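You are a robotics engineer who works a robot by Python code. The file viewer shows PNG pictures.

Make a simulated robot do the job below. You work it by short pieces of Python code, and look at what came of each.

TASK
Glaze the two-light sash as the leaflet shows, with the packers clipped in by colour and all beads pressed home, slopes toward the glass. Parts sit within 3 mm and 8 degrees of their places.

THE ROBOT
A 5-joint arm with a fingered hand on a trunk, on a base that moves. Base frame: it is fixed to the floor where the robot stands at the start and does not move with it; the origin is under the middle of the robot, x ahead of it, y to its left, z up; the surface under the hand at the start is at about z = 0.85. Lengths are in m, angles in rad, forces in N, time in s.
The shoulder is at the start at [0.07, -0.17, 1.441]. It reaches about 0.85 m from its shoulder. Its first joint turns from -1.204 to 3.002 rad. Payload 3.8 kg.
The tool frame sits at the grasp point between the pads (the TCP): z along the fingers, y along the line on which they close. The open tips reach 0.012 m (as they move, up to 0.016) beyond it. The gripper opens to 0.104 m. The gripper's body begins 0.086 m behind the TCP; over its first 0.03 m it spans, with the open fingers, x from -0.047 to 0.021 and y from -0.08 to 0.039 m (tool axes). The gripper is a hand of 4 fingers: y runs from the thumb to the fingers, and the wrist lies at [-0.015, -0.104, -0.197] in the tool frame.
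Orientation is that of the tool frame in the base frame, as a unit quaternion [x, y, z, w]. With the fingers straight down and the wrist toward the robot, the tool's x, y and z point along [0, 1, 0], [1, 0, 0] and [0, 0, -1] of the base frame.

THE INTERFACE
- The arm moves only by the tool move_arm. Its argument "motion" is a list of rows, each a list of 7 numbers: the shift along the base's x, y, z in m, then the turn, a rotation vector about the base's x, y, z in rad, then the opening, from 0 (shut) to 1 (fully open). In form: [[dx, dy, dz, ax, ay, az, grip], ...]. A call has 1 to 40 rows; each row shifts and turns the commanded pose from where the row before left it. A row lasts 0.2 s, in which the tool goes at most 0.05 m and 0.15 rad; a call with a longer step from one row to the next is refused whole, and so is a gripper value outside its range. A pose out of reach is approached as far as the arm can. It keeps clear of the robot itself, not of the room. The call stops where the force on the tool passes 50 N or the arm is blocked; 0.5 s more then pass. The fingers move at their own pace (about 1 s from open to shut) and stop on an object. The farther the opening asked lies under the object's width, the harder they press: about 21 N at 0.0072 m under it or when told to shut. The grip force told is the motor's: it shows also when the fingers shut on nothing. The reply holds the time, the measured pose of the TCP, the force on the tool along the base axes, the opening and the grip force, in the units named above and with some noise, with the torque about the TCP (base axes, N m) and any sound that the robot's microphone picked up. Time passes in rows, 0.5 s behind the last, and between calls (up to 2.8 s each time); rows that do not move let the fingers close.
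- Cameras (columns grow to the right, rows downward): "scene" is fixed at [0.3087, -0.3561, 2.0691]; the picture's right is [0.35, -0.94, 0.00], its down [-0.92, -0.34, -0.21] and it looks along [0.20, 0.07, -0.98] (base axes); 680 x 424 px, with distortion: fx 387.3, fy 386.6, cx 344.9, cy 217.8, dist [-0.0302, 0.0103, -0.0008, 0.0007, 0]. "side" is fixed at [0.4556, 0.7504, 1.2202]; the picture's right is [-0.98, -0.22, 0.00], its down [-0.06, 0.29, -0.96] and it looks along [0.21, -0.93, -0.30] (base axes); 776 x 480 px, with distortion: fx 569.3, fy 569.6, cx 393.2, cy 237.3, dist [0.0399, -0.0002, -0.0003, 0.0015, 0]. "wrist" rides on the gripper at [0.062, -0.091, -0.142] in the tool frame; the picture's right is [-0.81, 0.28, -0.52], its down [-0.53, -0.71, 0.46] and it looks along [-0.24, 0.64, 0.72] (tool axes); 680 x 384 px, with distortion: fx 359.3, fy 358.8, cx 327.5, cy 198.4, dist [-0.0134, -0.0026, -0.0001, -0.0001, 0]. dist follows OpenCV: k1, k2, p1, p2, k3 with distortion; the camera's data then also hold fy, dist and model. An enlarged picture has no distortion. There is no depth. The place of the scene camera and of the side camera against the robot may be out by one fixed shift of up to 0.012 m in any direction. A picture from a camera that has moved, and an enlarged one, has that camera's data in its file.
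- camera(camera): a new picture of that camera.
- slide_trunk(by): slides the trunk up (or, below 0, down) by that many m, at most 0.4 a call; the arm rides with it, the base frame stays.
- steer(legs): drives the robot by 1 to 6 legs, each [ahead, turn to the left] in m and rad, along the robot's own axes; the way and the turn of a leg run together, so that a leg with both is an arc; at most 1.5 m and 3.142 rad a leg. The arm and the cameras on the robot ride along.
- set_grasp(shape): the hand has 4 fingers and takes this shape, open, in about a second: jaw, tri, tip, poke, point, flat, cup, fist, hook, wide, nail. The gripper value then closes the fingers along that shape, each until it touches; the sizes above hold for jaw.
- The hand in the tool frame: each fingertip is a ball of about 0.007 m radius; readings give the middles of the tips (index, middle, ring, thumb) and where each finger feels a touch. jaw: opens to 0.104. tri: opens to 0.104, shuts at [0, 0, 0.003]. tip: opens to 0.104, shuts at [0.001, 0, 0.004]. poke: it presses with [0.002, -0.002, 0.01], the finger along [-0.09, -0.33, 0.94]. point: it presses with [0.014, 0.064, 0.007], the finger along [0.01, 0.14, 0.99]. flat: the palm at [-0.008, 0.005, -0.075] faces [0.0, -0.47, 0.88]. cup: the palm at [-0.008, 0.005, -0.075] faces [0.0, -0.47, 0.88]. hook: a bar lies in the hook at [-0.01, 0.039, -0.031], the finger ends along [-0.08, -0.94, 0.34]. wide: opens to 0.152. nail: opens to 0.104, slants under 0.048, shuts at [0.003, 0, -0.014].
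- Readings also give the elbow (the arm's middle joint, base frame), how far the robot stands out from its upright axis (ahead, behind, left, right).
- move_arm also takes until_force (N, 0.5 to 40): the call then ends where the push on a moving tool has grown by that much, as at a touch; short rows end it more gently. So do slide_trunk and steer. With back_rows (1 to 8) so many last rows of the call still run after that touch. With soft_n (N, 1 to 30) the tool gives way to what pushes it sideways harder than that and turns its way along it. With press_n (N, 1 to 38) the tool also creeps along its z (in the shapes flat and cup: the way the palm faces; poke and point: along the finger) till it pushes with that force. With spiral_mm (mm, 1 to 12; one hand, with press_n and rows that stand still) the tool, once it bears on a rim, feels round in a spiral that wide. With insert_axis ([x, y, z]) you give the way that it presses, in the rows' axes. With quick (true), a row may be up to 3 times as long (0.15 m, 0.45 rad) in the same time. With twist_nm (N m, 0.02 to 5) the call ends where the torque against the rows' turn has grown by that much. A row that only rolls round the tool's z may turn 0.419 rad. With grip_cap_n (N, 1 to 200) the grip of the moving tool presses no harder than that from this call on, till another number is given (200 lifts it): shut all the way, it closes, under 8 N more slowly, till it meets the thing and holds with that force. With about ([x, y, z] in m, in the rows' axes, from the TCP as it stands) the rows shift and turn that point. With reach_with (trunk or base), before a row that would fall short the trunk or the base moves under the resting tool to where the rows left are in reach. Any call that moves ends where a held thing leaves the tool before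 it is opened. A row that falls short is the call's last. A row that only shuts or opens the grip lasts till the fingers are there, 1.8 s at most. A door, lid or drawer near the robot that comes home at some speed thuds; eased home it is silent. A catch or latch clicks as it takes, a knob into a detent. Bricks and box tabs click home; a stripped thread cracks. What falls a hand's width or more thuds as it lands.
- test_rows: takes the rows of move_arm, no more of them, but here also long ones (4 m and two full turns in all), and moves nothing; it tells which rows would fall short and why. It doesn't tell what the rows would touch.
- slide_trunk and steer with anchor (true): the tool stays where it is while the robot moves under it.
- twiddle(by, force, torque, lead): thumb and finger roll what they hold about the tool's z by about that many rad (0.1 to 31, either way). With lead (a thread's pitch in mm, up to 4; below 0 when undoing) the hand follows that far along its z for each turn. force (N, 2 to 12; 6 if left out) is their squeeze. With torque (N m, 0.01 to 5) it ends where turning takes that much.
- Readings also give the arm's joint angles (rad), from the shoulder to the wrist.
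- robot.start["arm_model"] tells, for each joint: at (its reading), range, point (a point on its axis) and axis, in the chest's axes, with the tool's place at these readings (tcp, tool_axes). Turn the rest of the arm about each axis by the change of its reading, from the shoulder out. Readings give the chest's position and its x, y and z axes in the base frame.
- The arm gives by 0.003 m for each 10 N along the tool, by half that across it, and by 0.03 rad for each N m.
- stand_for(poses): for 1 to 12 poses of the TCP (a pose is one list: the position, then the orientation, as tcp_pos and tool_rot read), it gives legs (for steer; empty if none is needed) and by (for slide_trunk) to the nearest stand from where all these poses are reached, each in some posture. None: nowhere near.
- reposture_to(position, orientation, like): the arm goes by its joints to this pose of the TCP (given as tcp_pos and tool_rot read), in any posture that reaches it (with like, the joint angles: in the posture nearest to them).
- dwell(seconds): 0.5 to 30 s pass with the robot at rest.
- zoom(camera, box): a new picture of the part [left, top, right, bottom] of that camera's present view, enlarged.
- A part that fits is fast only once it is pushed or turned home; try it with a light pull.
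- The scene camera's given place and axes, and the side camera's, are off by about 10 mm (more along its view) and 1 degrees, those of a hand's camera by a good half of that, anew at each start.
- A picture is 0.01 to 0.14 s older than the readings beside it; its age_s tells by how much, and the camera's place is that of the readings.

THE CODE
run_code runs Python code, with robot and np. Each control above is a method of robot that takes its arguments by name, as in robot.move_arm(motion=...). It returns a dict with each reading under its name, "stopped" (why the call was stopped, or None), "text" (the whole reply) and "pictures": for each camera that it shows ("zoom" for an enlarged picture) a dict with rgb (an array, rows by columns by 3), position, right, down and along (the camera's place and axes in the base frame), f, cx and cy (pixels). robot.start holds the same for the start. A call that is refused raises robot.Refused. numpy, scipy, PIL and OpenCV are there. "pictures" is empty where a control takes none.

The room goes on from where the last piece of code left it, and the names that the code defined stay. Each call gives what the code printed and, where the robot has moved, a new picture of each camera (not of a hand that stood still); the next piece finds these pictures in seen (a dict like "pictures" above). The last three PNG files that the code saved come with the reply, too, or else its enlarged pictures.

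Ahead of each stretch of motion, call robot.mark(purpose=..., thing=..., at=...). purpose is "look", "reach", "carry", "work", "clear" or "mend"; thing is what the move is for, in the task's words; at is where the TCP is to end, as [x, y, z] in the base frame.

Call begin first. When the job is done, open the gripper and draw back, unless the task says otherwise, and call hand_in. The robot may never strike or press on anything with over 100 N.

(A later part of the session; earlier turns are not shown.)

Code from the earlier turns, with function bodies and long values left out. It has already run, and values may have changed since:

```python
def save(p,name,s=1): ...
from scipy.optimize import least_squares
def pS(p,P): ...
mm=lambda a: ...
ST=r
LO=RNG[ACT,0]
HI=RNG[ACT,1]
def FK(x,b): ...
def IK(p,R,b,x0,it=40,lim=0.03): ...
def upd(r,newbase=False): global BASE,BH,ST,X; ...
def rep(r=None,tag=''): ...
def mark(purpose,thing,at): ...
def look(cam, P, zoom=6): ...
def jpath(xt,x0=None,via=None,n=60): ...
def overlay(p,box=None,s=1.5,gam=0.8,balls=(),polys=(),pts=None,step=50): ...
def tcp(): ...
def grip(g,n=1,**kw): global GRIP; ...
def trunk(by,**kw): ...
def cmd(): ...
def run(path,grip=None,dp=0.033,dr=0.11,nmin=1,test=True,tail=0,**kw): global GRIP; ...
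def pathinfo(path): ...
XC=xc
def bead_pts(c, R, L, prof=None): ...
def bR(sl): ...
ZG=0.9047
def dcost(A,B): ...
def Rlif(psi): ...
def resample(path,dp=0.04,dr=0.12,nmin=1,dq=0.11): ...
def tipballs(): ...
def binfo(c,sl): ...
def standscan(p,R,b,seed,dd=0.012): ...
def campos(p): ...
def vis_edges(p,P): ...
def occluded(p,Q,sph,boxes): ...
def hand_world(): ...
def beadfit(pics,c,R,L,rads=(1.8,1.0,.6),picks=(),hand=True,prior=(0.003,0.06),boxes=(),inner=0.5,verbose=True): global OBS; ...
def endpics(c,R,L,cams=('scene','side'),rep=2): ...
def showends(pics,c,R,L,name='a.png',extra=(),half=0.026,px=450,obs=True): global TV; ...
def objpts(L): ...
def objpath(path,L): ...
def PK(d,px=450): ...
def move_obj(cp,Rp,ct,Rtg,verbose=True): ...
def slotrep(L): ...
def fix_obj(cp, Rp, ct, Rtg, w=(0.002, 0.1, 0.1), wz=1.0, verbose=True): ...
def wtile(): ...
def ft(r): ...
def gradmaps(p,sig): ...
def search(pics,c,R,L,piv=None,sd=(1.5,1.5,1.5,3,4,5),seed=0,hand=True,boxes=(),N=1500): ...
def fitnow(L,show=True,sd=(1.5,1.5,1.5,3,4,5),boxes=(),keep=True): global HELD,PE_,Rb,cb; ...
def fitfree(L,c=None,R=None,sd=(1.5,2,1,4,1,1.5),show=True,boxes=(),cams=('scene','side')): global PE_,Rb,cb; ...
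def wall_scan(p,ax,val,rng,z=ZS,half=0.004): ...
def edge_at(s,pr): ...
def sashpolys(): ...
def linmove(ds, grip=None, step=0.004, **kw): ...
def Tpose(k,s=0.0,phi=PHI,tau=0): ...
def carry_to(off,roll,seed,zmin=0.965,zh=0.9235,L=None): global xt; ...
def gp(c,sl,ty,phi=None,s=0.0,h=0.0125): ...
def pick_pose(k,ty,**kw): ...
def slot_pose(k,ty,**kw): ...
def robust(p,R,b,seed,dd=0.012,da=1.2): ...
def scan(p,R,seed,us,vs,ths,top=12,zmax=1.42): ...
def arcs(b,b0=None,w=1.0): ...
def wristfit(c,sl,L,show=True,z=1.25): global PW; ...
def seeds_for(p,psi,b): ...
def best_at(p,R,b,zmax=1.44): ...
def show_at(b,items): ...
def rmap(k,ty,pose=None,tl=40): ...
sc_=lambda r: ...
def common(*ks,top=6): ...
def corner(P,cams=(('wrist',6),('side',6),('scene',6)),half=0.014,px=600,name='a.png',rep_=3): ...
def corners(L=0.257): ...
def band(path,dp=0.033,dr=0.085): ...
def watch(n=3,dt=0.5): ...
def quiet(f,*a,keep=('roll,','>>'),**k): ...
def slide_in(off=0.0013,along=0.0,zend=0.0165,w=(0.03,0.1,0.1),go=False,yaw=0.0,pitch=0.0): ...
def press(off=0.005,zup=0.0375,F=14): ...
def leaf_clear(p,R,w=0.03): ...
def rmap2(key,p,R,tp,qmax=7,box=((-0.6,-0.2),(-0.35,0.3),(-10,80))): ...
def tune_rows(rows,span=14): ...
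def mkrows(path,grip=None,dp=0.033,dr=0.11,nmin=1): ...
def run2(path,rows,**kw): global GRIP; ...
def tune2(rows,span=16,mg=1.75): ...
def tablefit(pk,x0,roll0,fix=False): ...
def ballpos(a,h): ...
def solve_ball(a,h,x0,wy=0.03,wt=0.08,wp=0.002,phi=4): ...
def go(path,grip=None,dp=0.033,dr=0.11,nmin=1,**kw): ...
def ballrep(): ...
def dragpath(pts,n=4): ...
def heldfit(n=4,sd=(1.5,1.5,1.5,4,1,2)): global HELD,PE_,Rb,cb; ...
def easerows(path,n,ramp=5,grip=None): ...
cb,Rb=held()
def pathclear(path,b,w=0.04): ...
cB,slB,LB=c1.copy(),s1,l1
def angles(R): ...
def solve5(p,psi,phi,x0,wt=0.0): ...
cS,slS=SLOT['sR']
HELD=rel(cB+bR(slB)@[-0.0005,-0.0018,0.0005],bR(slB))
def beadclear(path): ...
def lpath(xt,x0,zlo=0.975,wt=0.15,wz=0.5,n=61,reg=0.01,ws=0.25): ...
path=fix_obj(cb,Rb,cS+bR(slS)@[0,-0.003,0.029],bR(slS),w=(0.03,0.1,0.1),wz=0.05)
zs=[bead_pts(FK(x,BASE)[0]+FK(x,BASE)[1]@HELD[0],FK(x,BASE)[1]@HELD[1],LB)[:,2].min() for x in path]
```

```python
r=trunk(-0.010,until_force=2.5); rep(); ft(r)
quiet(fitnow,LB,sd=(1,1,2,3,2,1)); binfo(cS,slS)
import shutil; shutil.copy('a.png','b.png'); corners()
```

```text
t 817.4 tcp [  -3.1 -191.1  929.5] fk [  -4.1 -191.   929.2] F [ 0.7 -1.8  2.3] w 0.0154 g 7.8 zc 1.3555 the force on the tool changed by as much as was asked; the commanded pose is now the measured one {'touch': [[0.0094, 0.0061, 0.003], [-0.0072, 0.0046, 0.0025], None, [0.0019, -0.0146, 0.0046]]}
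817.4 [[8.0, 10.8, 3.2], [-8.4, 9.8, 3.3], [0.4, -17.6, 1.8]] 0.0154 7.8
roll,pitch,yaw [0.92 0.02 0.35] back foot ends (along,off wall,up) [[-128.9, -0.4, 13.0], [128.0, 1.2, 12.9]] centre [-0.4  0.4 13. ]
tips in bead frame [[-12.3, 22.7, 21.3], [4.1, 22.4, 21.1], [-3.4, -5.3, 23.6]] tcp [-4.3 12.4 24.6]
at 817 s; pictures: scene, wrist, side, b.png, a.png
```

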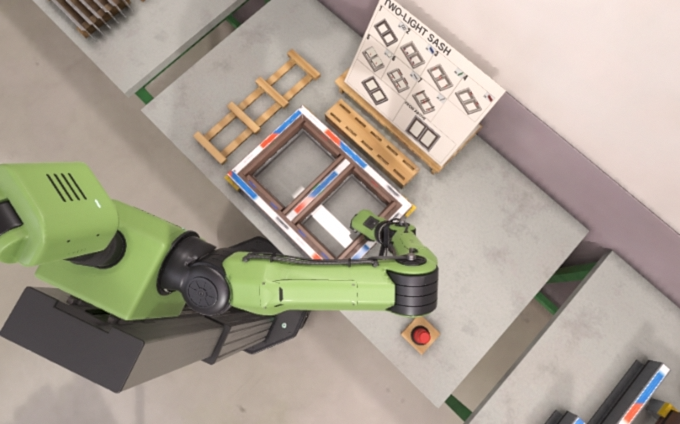

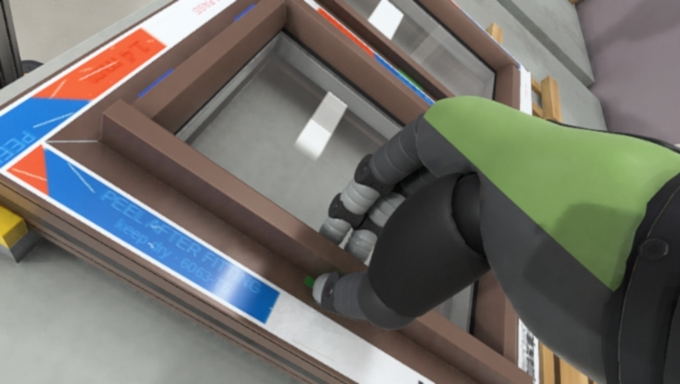

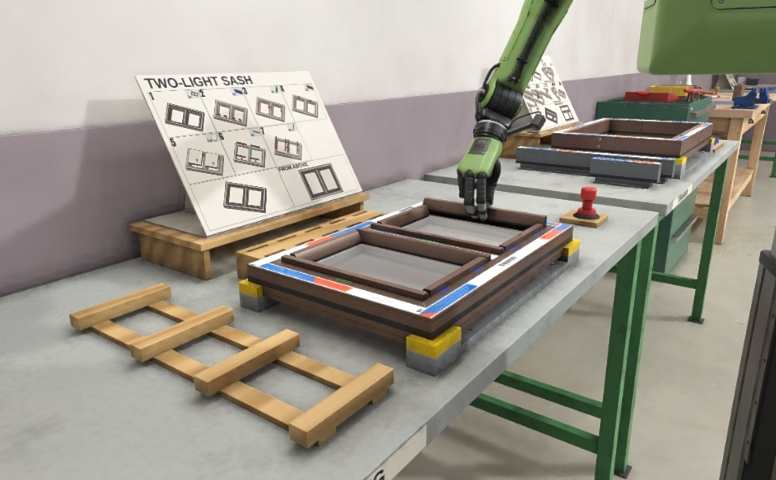

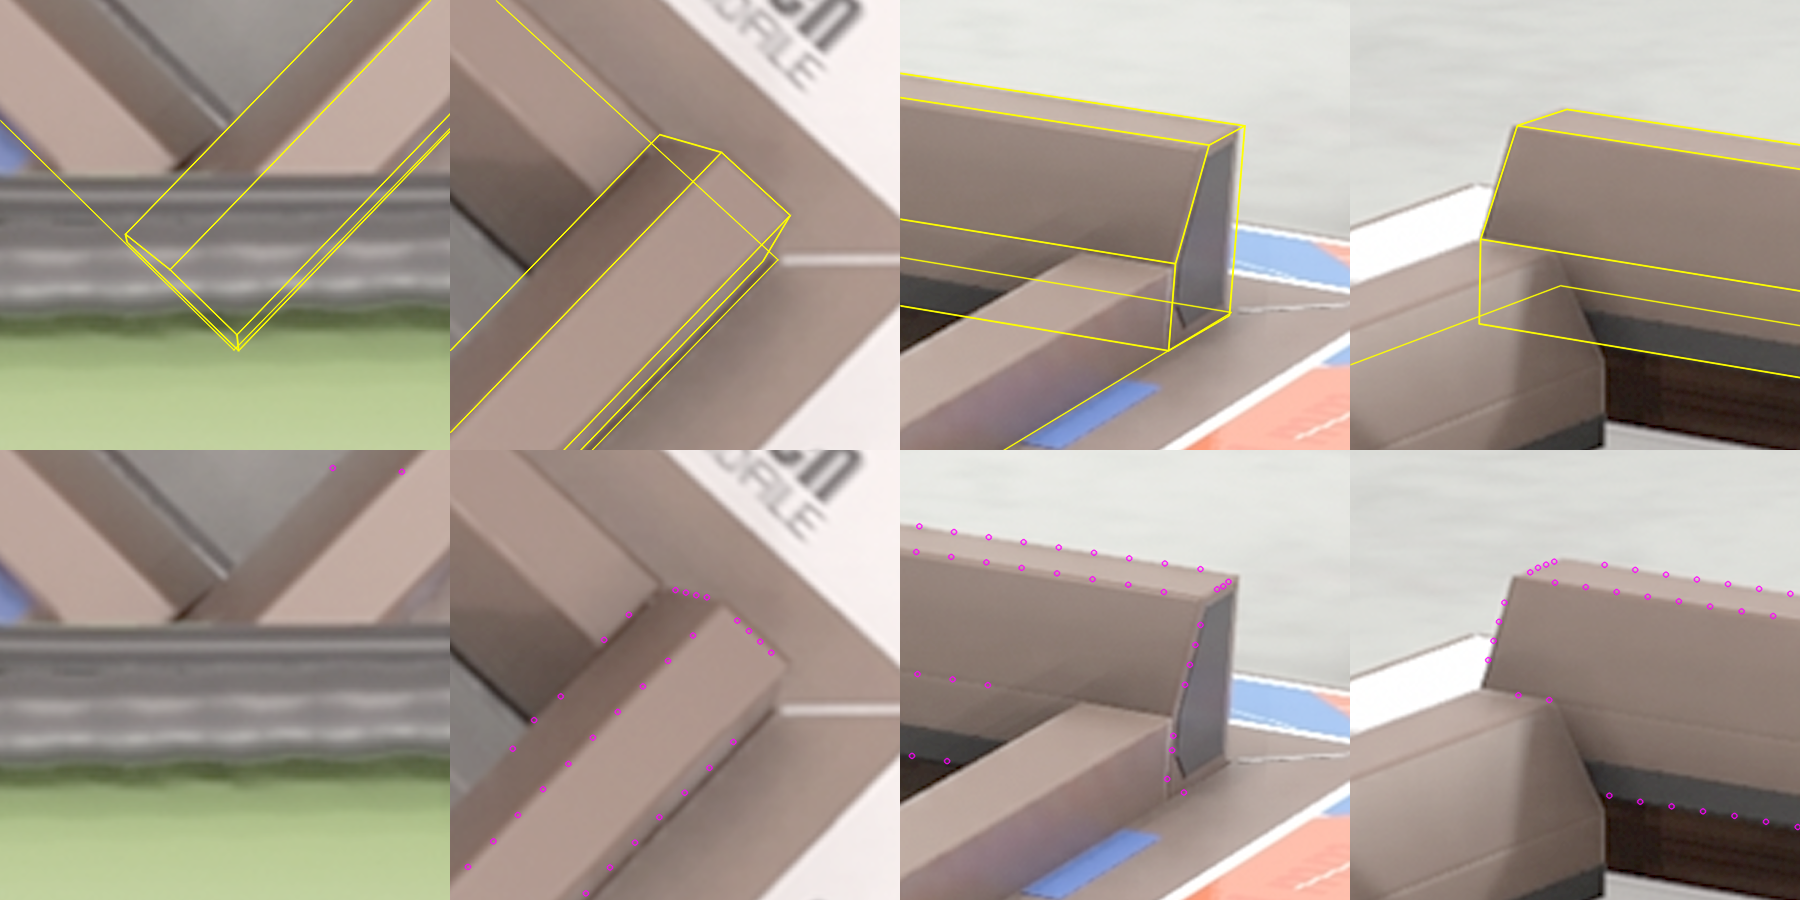

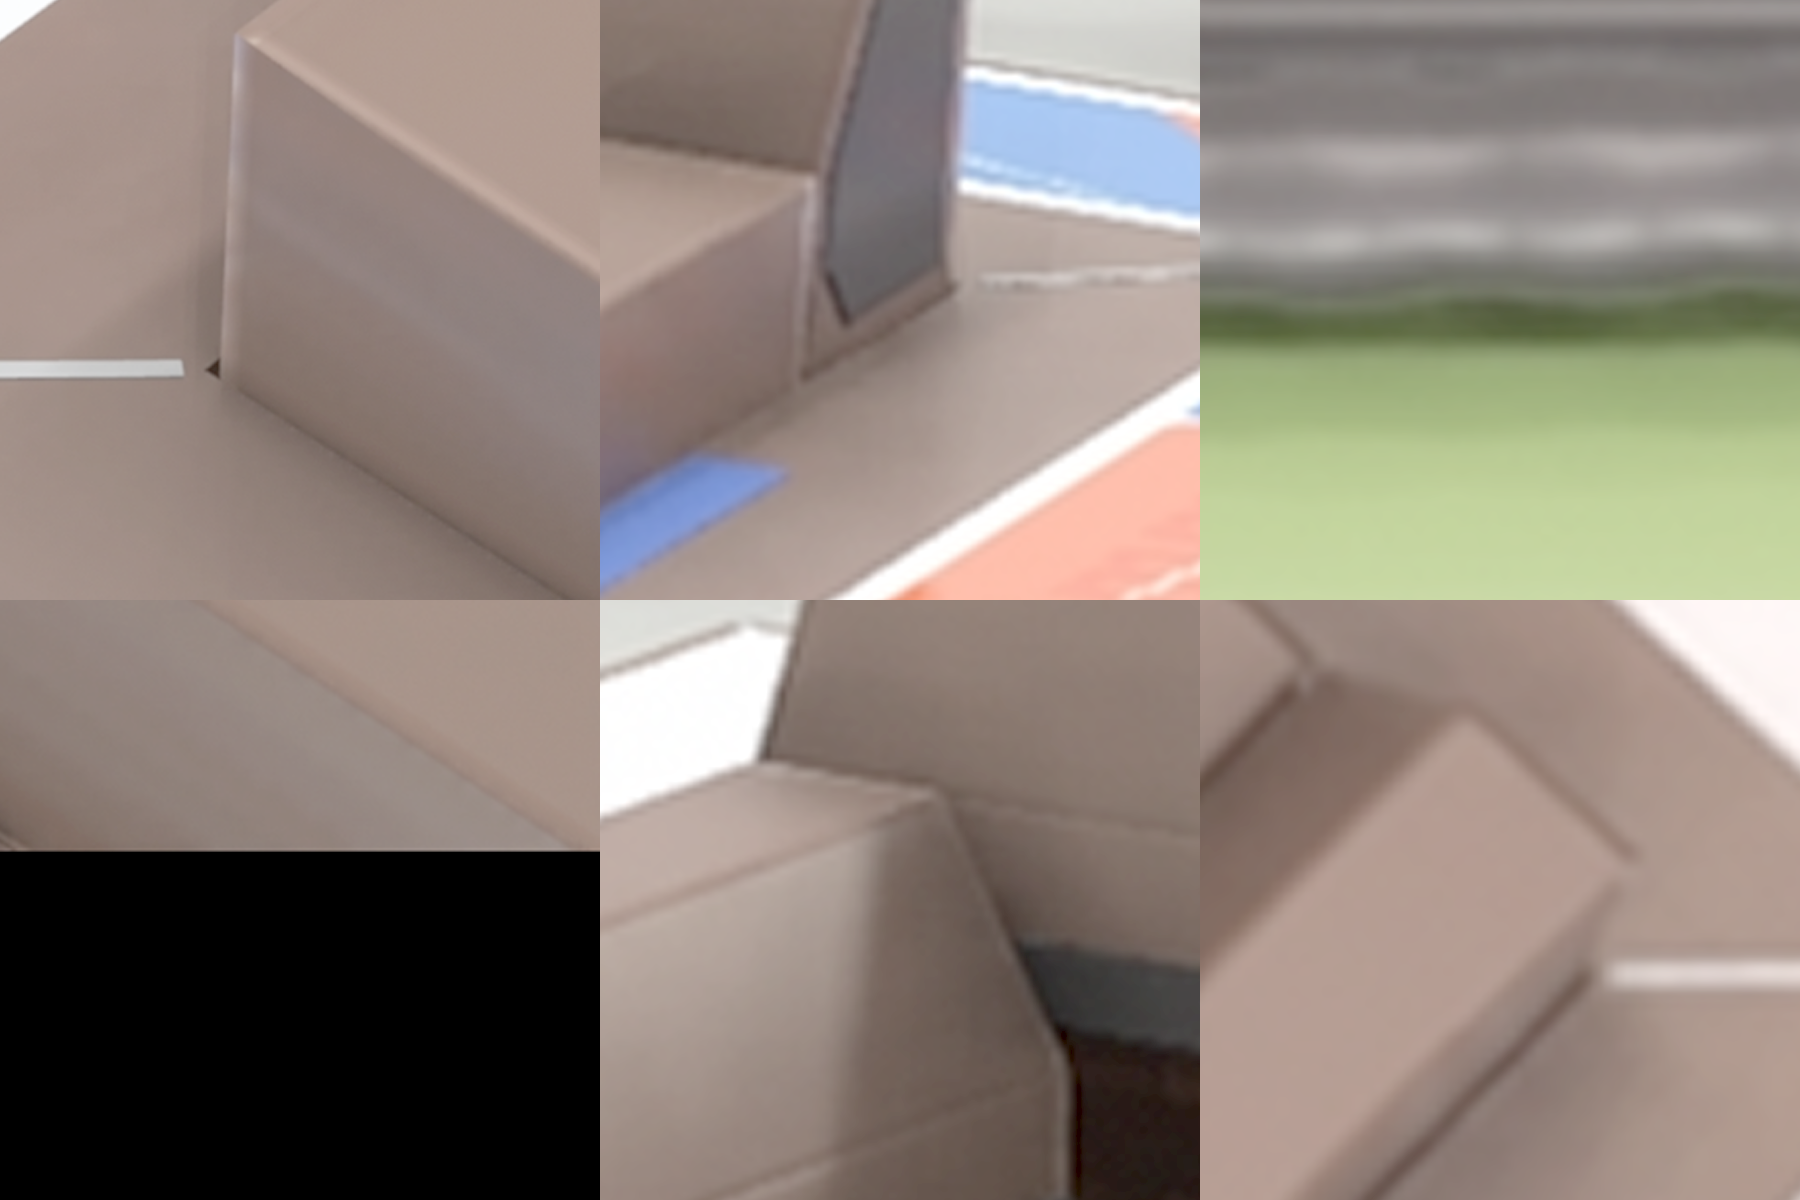

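```python
linmove([[0,0.0014,0]]); rep(); ft(ST)
quiet(fitnow,LB,sd=(1,1,1,2,1,1),show=False); corners()
```

```text
lean change [ 0.2 -0.1  0. ]
 t 817.9 tcp [  -4.  -189.7  928.6] fk [  -4.1 -190.8  929.2] F [ 0.4 -0.4  0.8] w 0.0154 g 7.9 zc 1.3557  {'touch': [[0.0093, 0.0063, 0.0033], [-0.0087, 0.0051, 0.0033], None, [-0.0003, -0.0133, 0.0043]]}
817.9 [[8.0, 10.8, 3.2], [-8.4, 9.8, 3.3], [0.4, -17.6, 1.8]] 0.0154 7.9
roll,pitch,yaw [ 1.24 -0.05  0.17] back foot ends (along,off wall,up) [[-129.2, 0.8, 12.5], [127.7, 1.6, 12.8]] centre [-0.7  1.2 12.6]
at 818 s; pictures: scene, wrist, side, a.png
```

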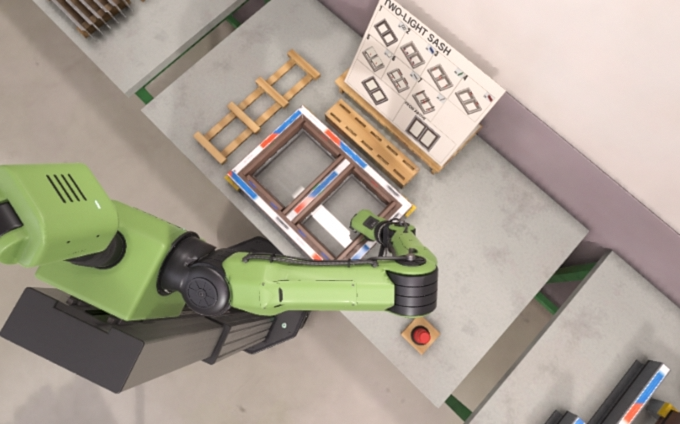

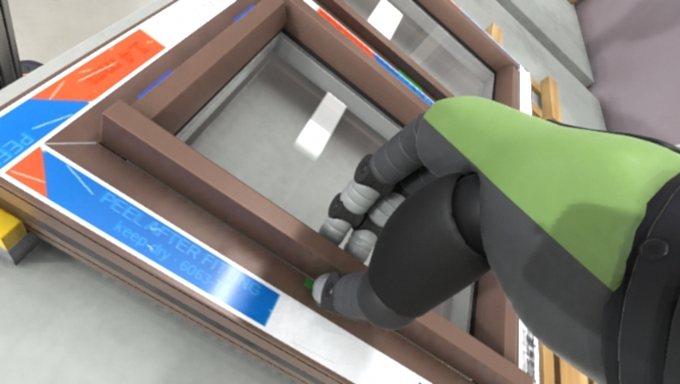

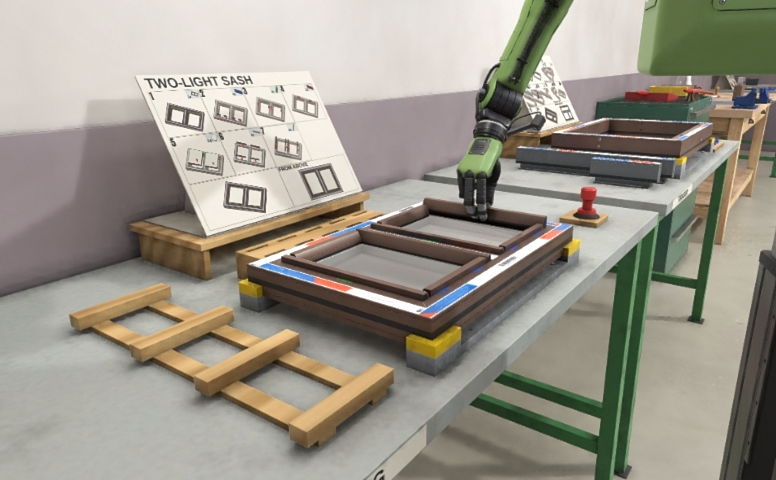

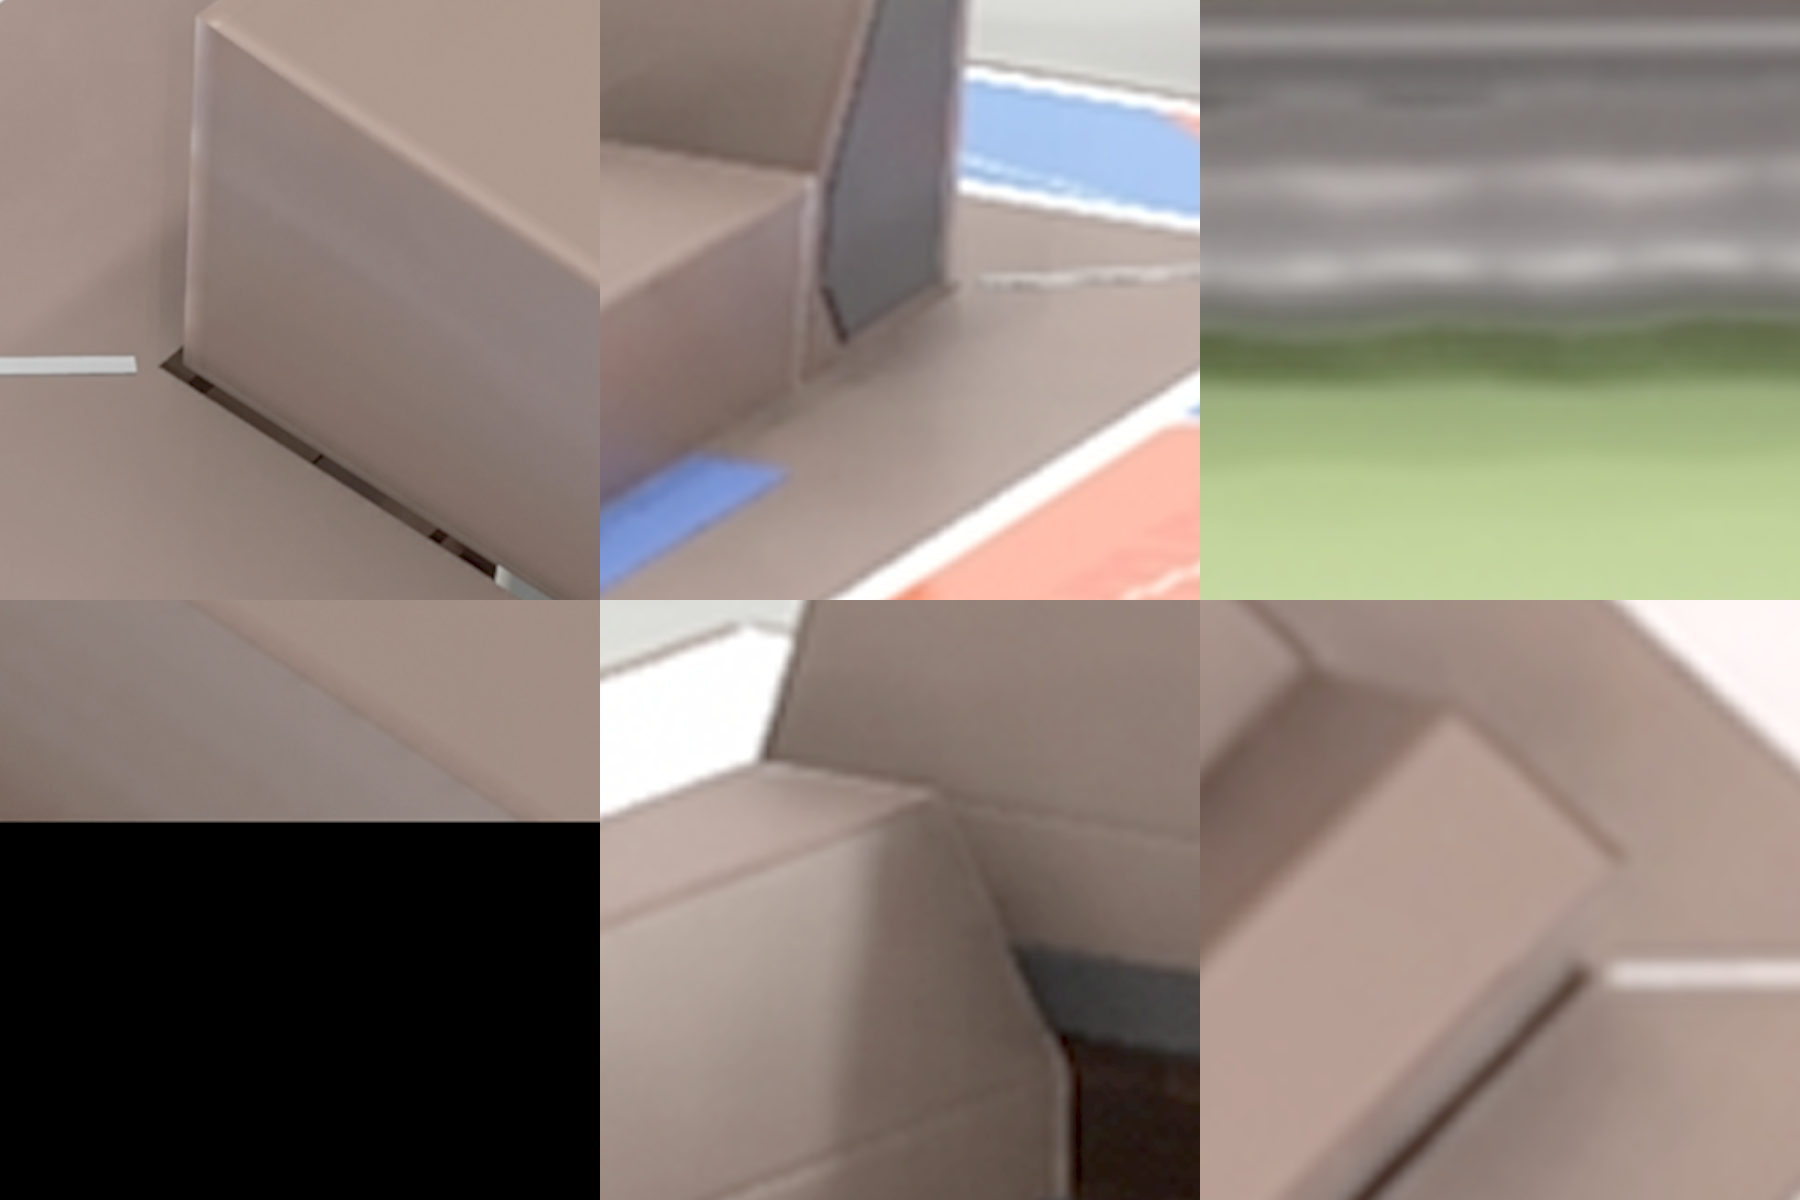

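```python
r=grip(0.23); rep(); ft(r)
quiet(fitfree,LB,c=cS+bR(slS)@[0,0.0005,0.001],sd=(.7,.7,3,3,1,.4))
```

```text
t 819.2 tcp [  -4.6 -189.9  929.4] fk [  -4.3 -190.1  929.8] F [ 0.  -0.1  0.6] w 0.025 g 0.1 zc 1.3559  {'touch': [None, None, None, [0.0034, -0.0225, 0.0111]]}
819.2 [[8.5, 18.1, 2.3], [-9.4, 18.5, 3.3], [-0.5, -20.7, 3.4]] 0.025 0.1
roll,pitch,yaw [ 1.02 -0.04 -0.01] back foot ends (along,off wall,up) [[-129.3, 1.4, 0.3], [127.6, 1.3, 0.5]] centre [-0.9  1.3  0.4]
at 819 s; pictures: scene, wrist, side, a.png
```

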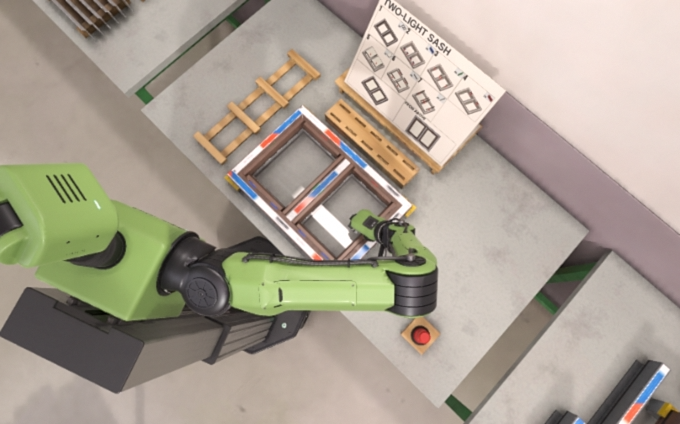

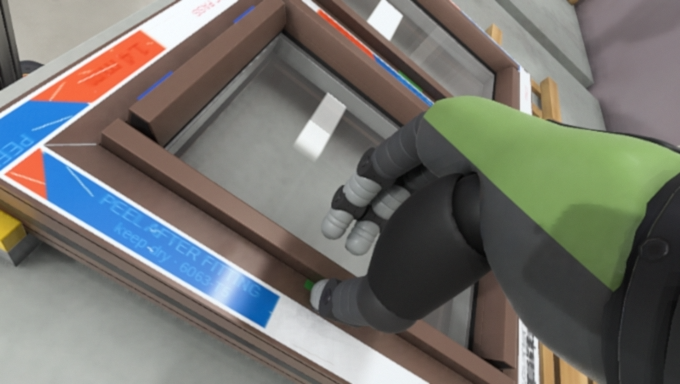

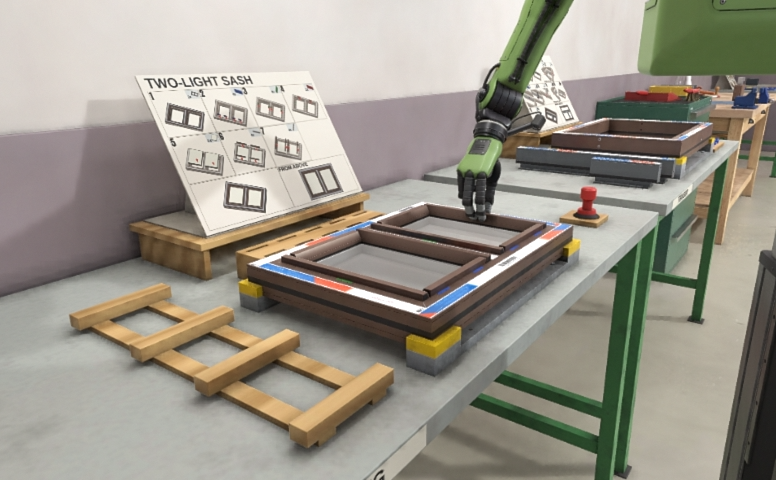

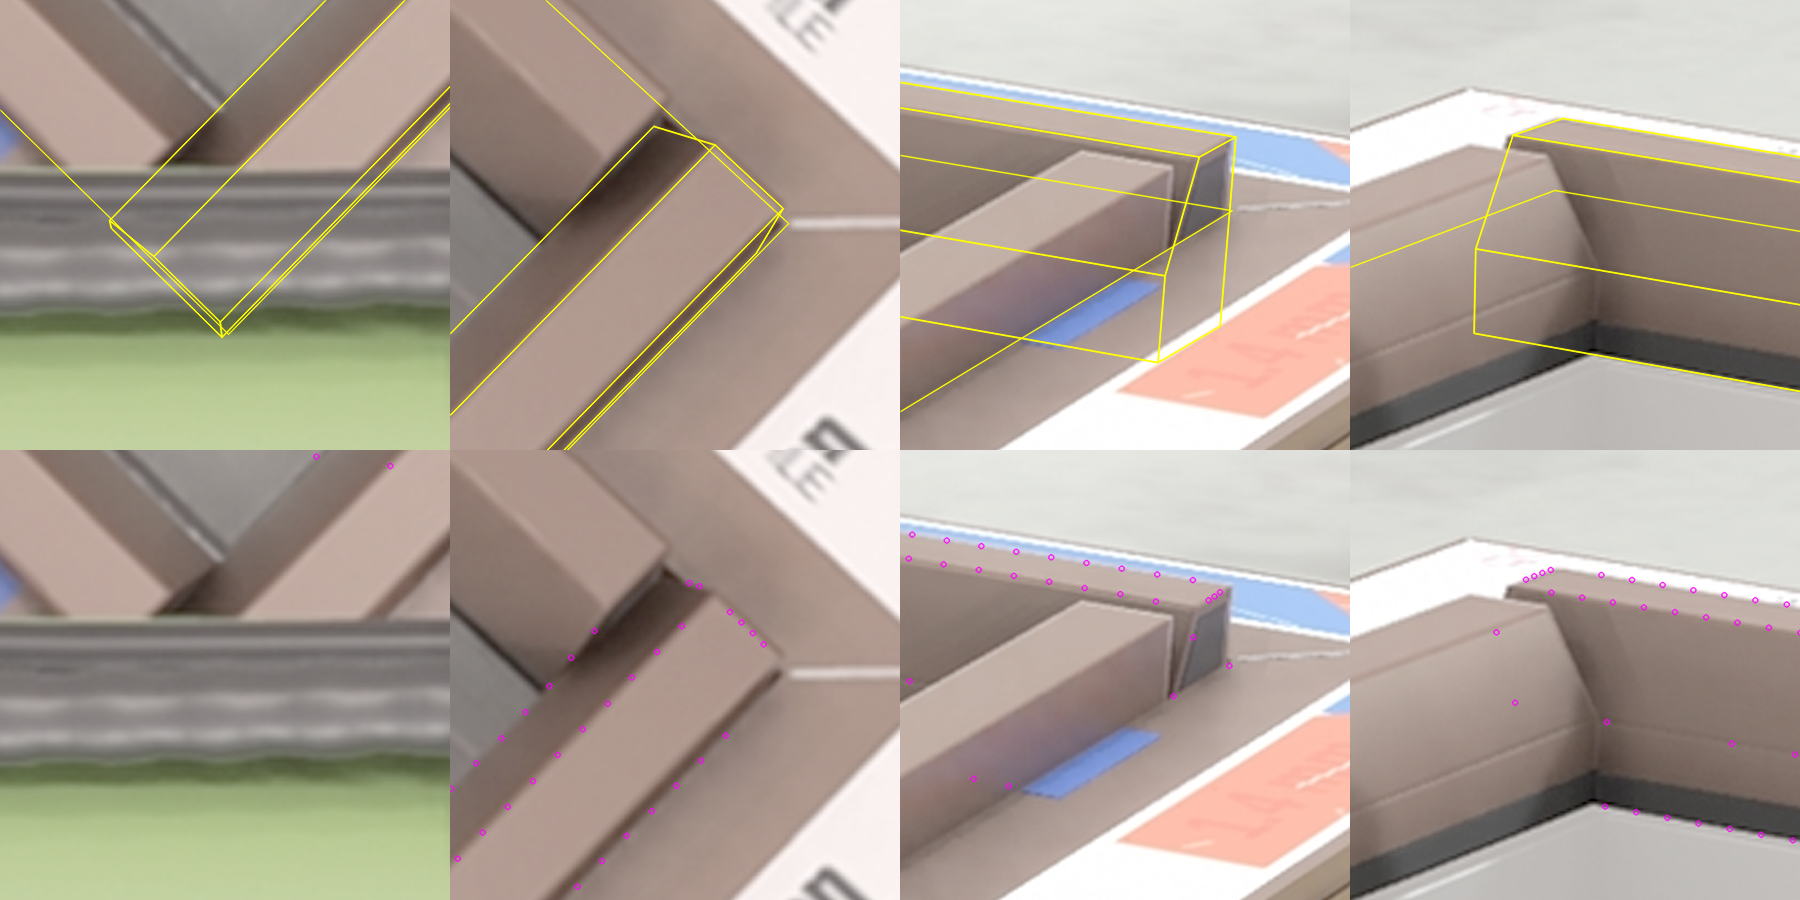

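```python
t=(tcp()-cS)@bR(slS); pc,Rc=cmd(); xq,e=IK(pc+bR(slS)@np.array([0,0.006-t[1],0]),Rc,BASE,XC); print(mm(t),xq.round(3),e)
if e<1e-4:
    r=press(off=0.006,zup=0.0385); print(r['text'])
```

```text
[-5.2 13.5 24.9] [-1.104  1.936  1.742  0.451  0.833  1.359] 2.5861722769483803e-08
dz -3.1
821.0 [[9.4, 10.8, 3.8], [-8.7, 9.9, 3.4], [0.6, -11.0, 3.6]] 0.0075 0.0
tips in bead frame [[-14.4, 16.9, 33.8], [3.7, 16.8, 34.1], [-4.7, -4.5, 34.7]] tcp [-4.7  6.5 38.2]
   >> heard: snap
 t 822.3 tcp [  -2.1 -195.7  938.3] fk [  -4.1 -195.4  938.2] F [1.2 3.3 0.6] w 0.0 g 15.4 zc 1.3669 the force on the tool changed by as much as was asked; the commanded pose is now the measured one {'heard': 'snap'}
tips in bead frame [[-12.3, 10.0, 31.1], [8.7, 2.9, 35.5], [-2.1, 19.5, 37.0]] tcp [-3.8  7.9 33.6]
time_s: 822.3
tcp_pos: [0.5154, -0.3321, 0.9383]
tool_rot: [0.183, 0.983, -0.015, -0.006]
contact_force: [2.4, 2.6, 0.6]
torque: [0.03, -0.01, -0.03]
gripper_width: 0.0
finger_force: 15.4
shape: tri
fingertips: [[0.0094, 0.0027, 0.0025], [-0.0112, -0.0055, -0.0018], [-0.0247, -0.0072, -0.062], [-0.0012, 0.0116, -0.0038]]
joint angles: [-1.101, 1.937, 0.0, 1.749, 0.0, 0.445, 0.834]
elbow: [0.3696, -0.4382, 1.3933]
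trunk travel left (down, up): [-0.819, 0.121]
robot x, y, heading: [0.1989, 0.0513, -0.038]
stands out: [0.385, 0.272, 0.309, 0.555]
chest position: [0.2012, 0.0516, 1.3668]
chest axes: [[0.9991, -0.0421, -0.0013], [0.0421, 0.9991, 0.0005], [0.0013, -0.0005, 1.0]]
heard: snap
stops so far: 1, the hardest at 61 N
stopped: the force on the tool changed by as much as was asked; the commanded pose is now the measured one
at 822 s; pictures: scene, wrist, side
```

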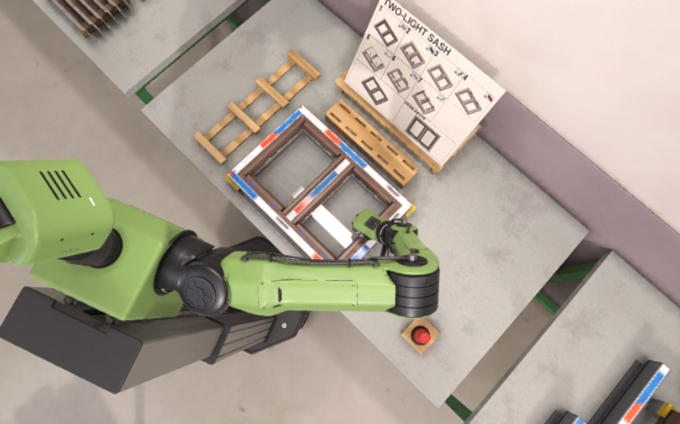

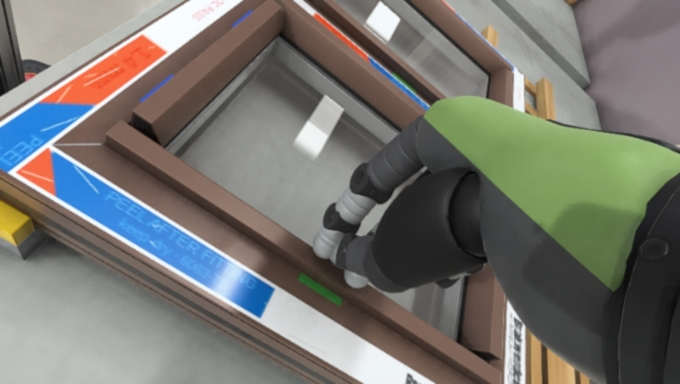

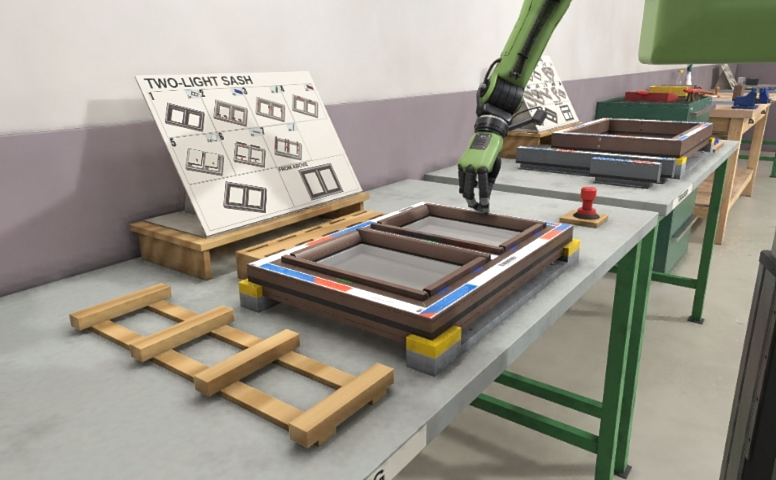

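```python
x0=XC.copy(); x0[5]=1.47
pT=np.array([-0.10,-0.42,1.12])
s=least_squares(lambda q:np.r_[FK(np.r_[q,x0[5]],BASE)[0]-pT,0.05*(q-x0[:5])],x0[:5],bounds=(LO+.04,HI-.04)); xr=np.r_[s.x,x0[5]]
path=jpath(xr,x0); print(xr.round(2),pathinfo(path)); print(mm(FK(xr,BASE)[3]))
pic=dict(robot.start['pictures']['scene'],cam='scene'); print(pS(pic,np.array(FK(xr,BASE)[3])).round(), pS(pic,FK(xr,BASE)[0]).round())
mark('clear','long bead',FK(xr,BASE)[0])
trunk(1.47-X[5]); rep()
path=jpath(xr,XC); rows=mkrows(path,1.0,0.033,0.11,6); tx=robot.test_rows(motion=rows)['text']; print(len(rows),tx)
```

```text
[-1.11  1.48  0.88  1.57  1.04  1.47] {'zmin': 1.041, 'zmax': 1.103, 'end': [-89.8, -411.9, 1103.4], 'clear': 0.247, 'tilt': 28.5, 'jump': 0.019}
[[-344.1  -39.1 1470.1]
 [-319.1 -103.5 1470.1]
 [-209.4 -423.8 1430.3]
 [ -68.4 -585.6 1242.7]
 [ -66.1 -539.4 1212.9]]
[[154. 258.]
 [194. 276.]
 [395. 373.]
 [490. 362.]
 [469. 343.]] [[408. 308.]]
 t 824.1 tcp [  -3.4 -196.2 1039.1] fk [  -3.4 -196.3 1040. ] F [-0.6 -0.6 -0.4] w 0.0 g 20.9 zc 1.4688  
12 every row is in reach
fingertips at the last pose, as now bent (base frame): [[0.343, -0.489, 1.105], [0.351, -0.506, 1.099], [0.367, -0.544, 1.149], [0.358, -0.49, 1.108]]
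at 824 s; pictures: scene, wrist, side
```

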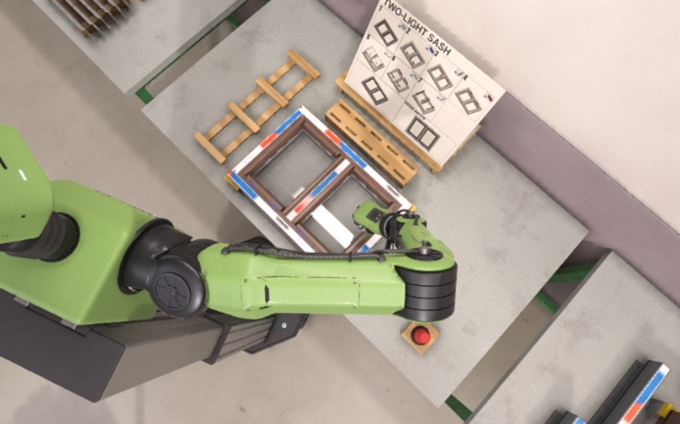

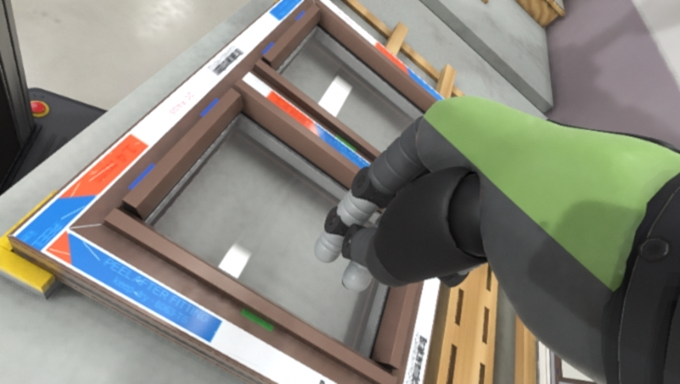

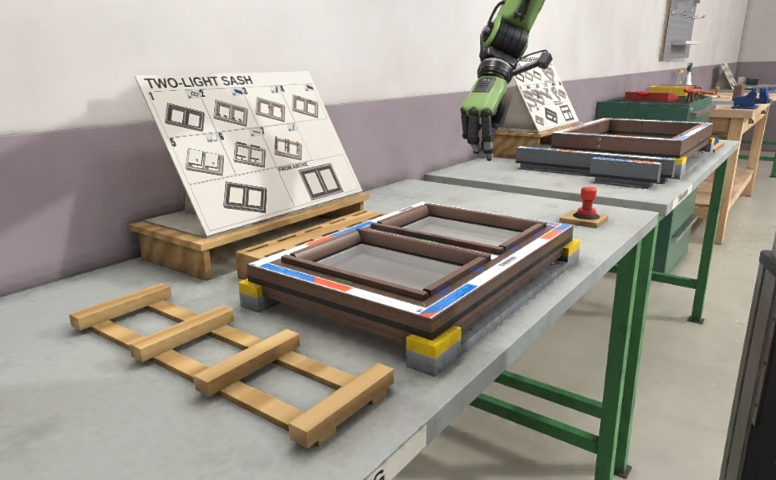

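```python
r=run2(path,rows); rep(); ft(r)
p=look('scene',np.array([0,0,0.91]),2.1); H_,W_=p['rgb'].shape[:2]
save(overlay(p,[0,0,W_,H_],s=2.5,gam=.8,step=1000),'a.png')
p=look('side',np.array([0,0,0.90]),2.1); H_,W_=p['rgb'].shape[:2]
save(overlay(p,[0,0,W_,H_],s=2.2,gam=.8,step=1000),'b.png')
```

```text
t 827.0 tcp [ -90.  -413.1 1103.9] fk [ -89.9 -413.5 1104. ] F [-0.4  0.   0.2] w 0.097 g 0.1 zc 1.4696  
827.0 [[9.3, 57.9, 3.3], [-7.6, 58.9, 3.9], [-0.6, -59.7, 0.9]] 0.097 0.1
at 828 s; pictures: scene, wrist, side, a.png, b.png
```

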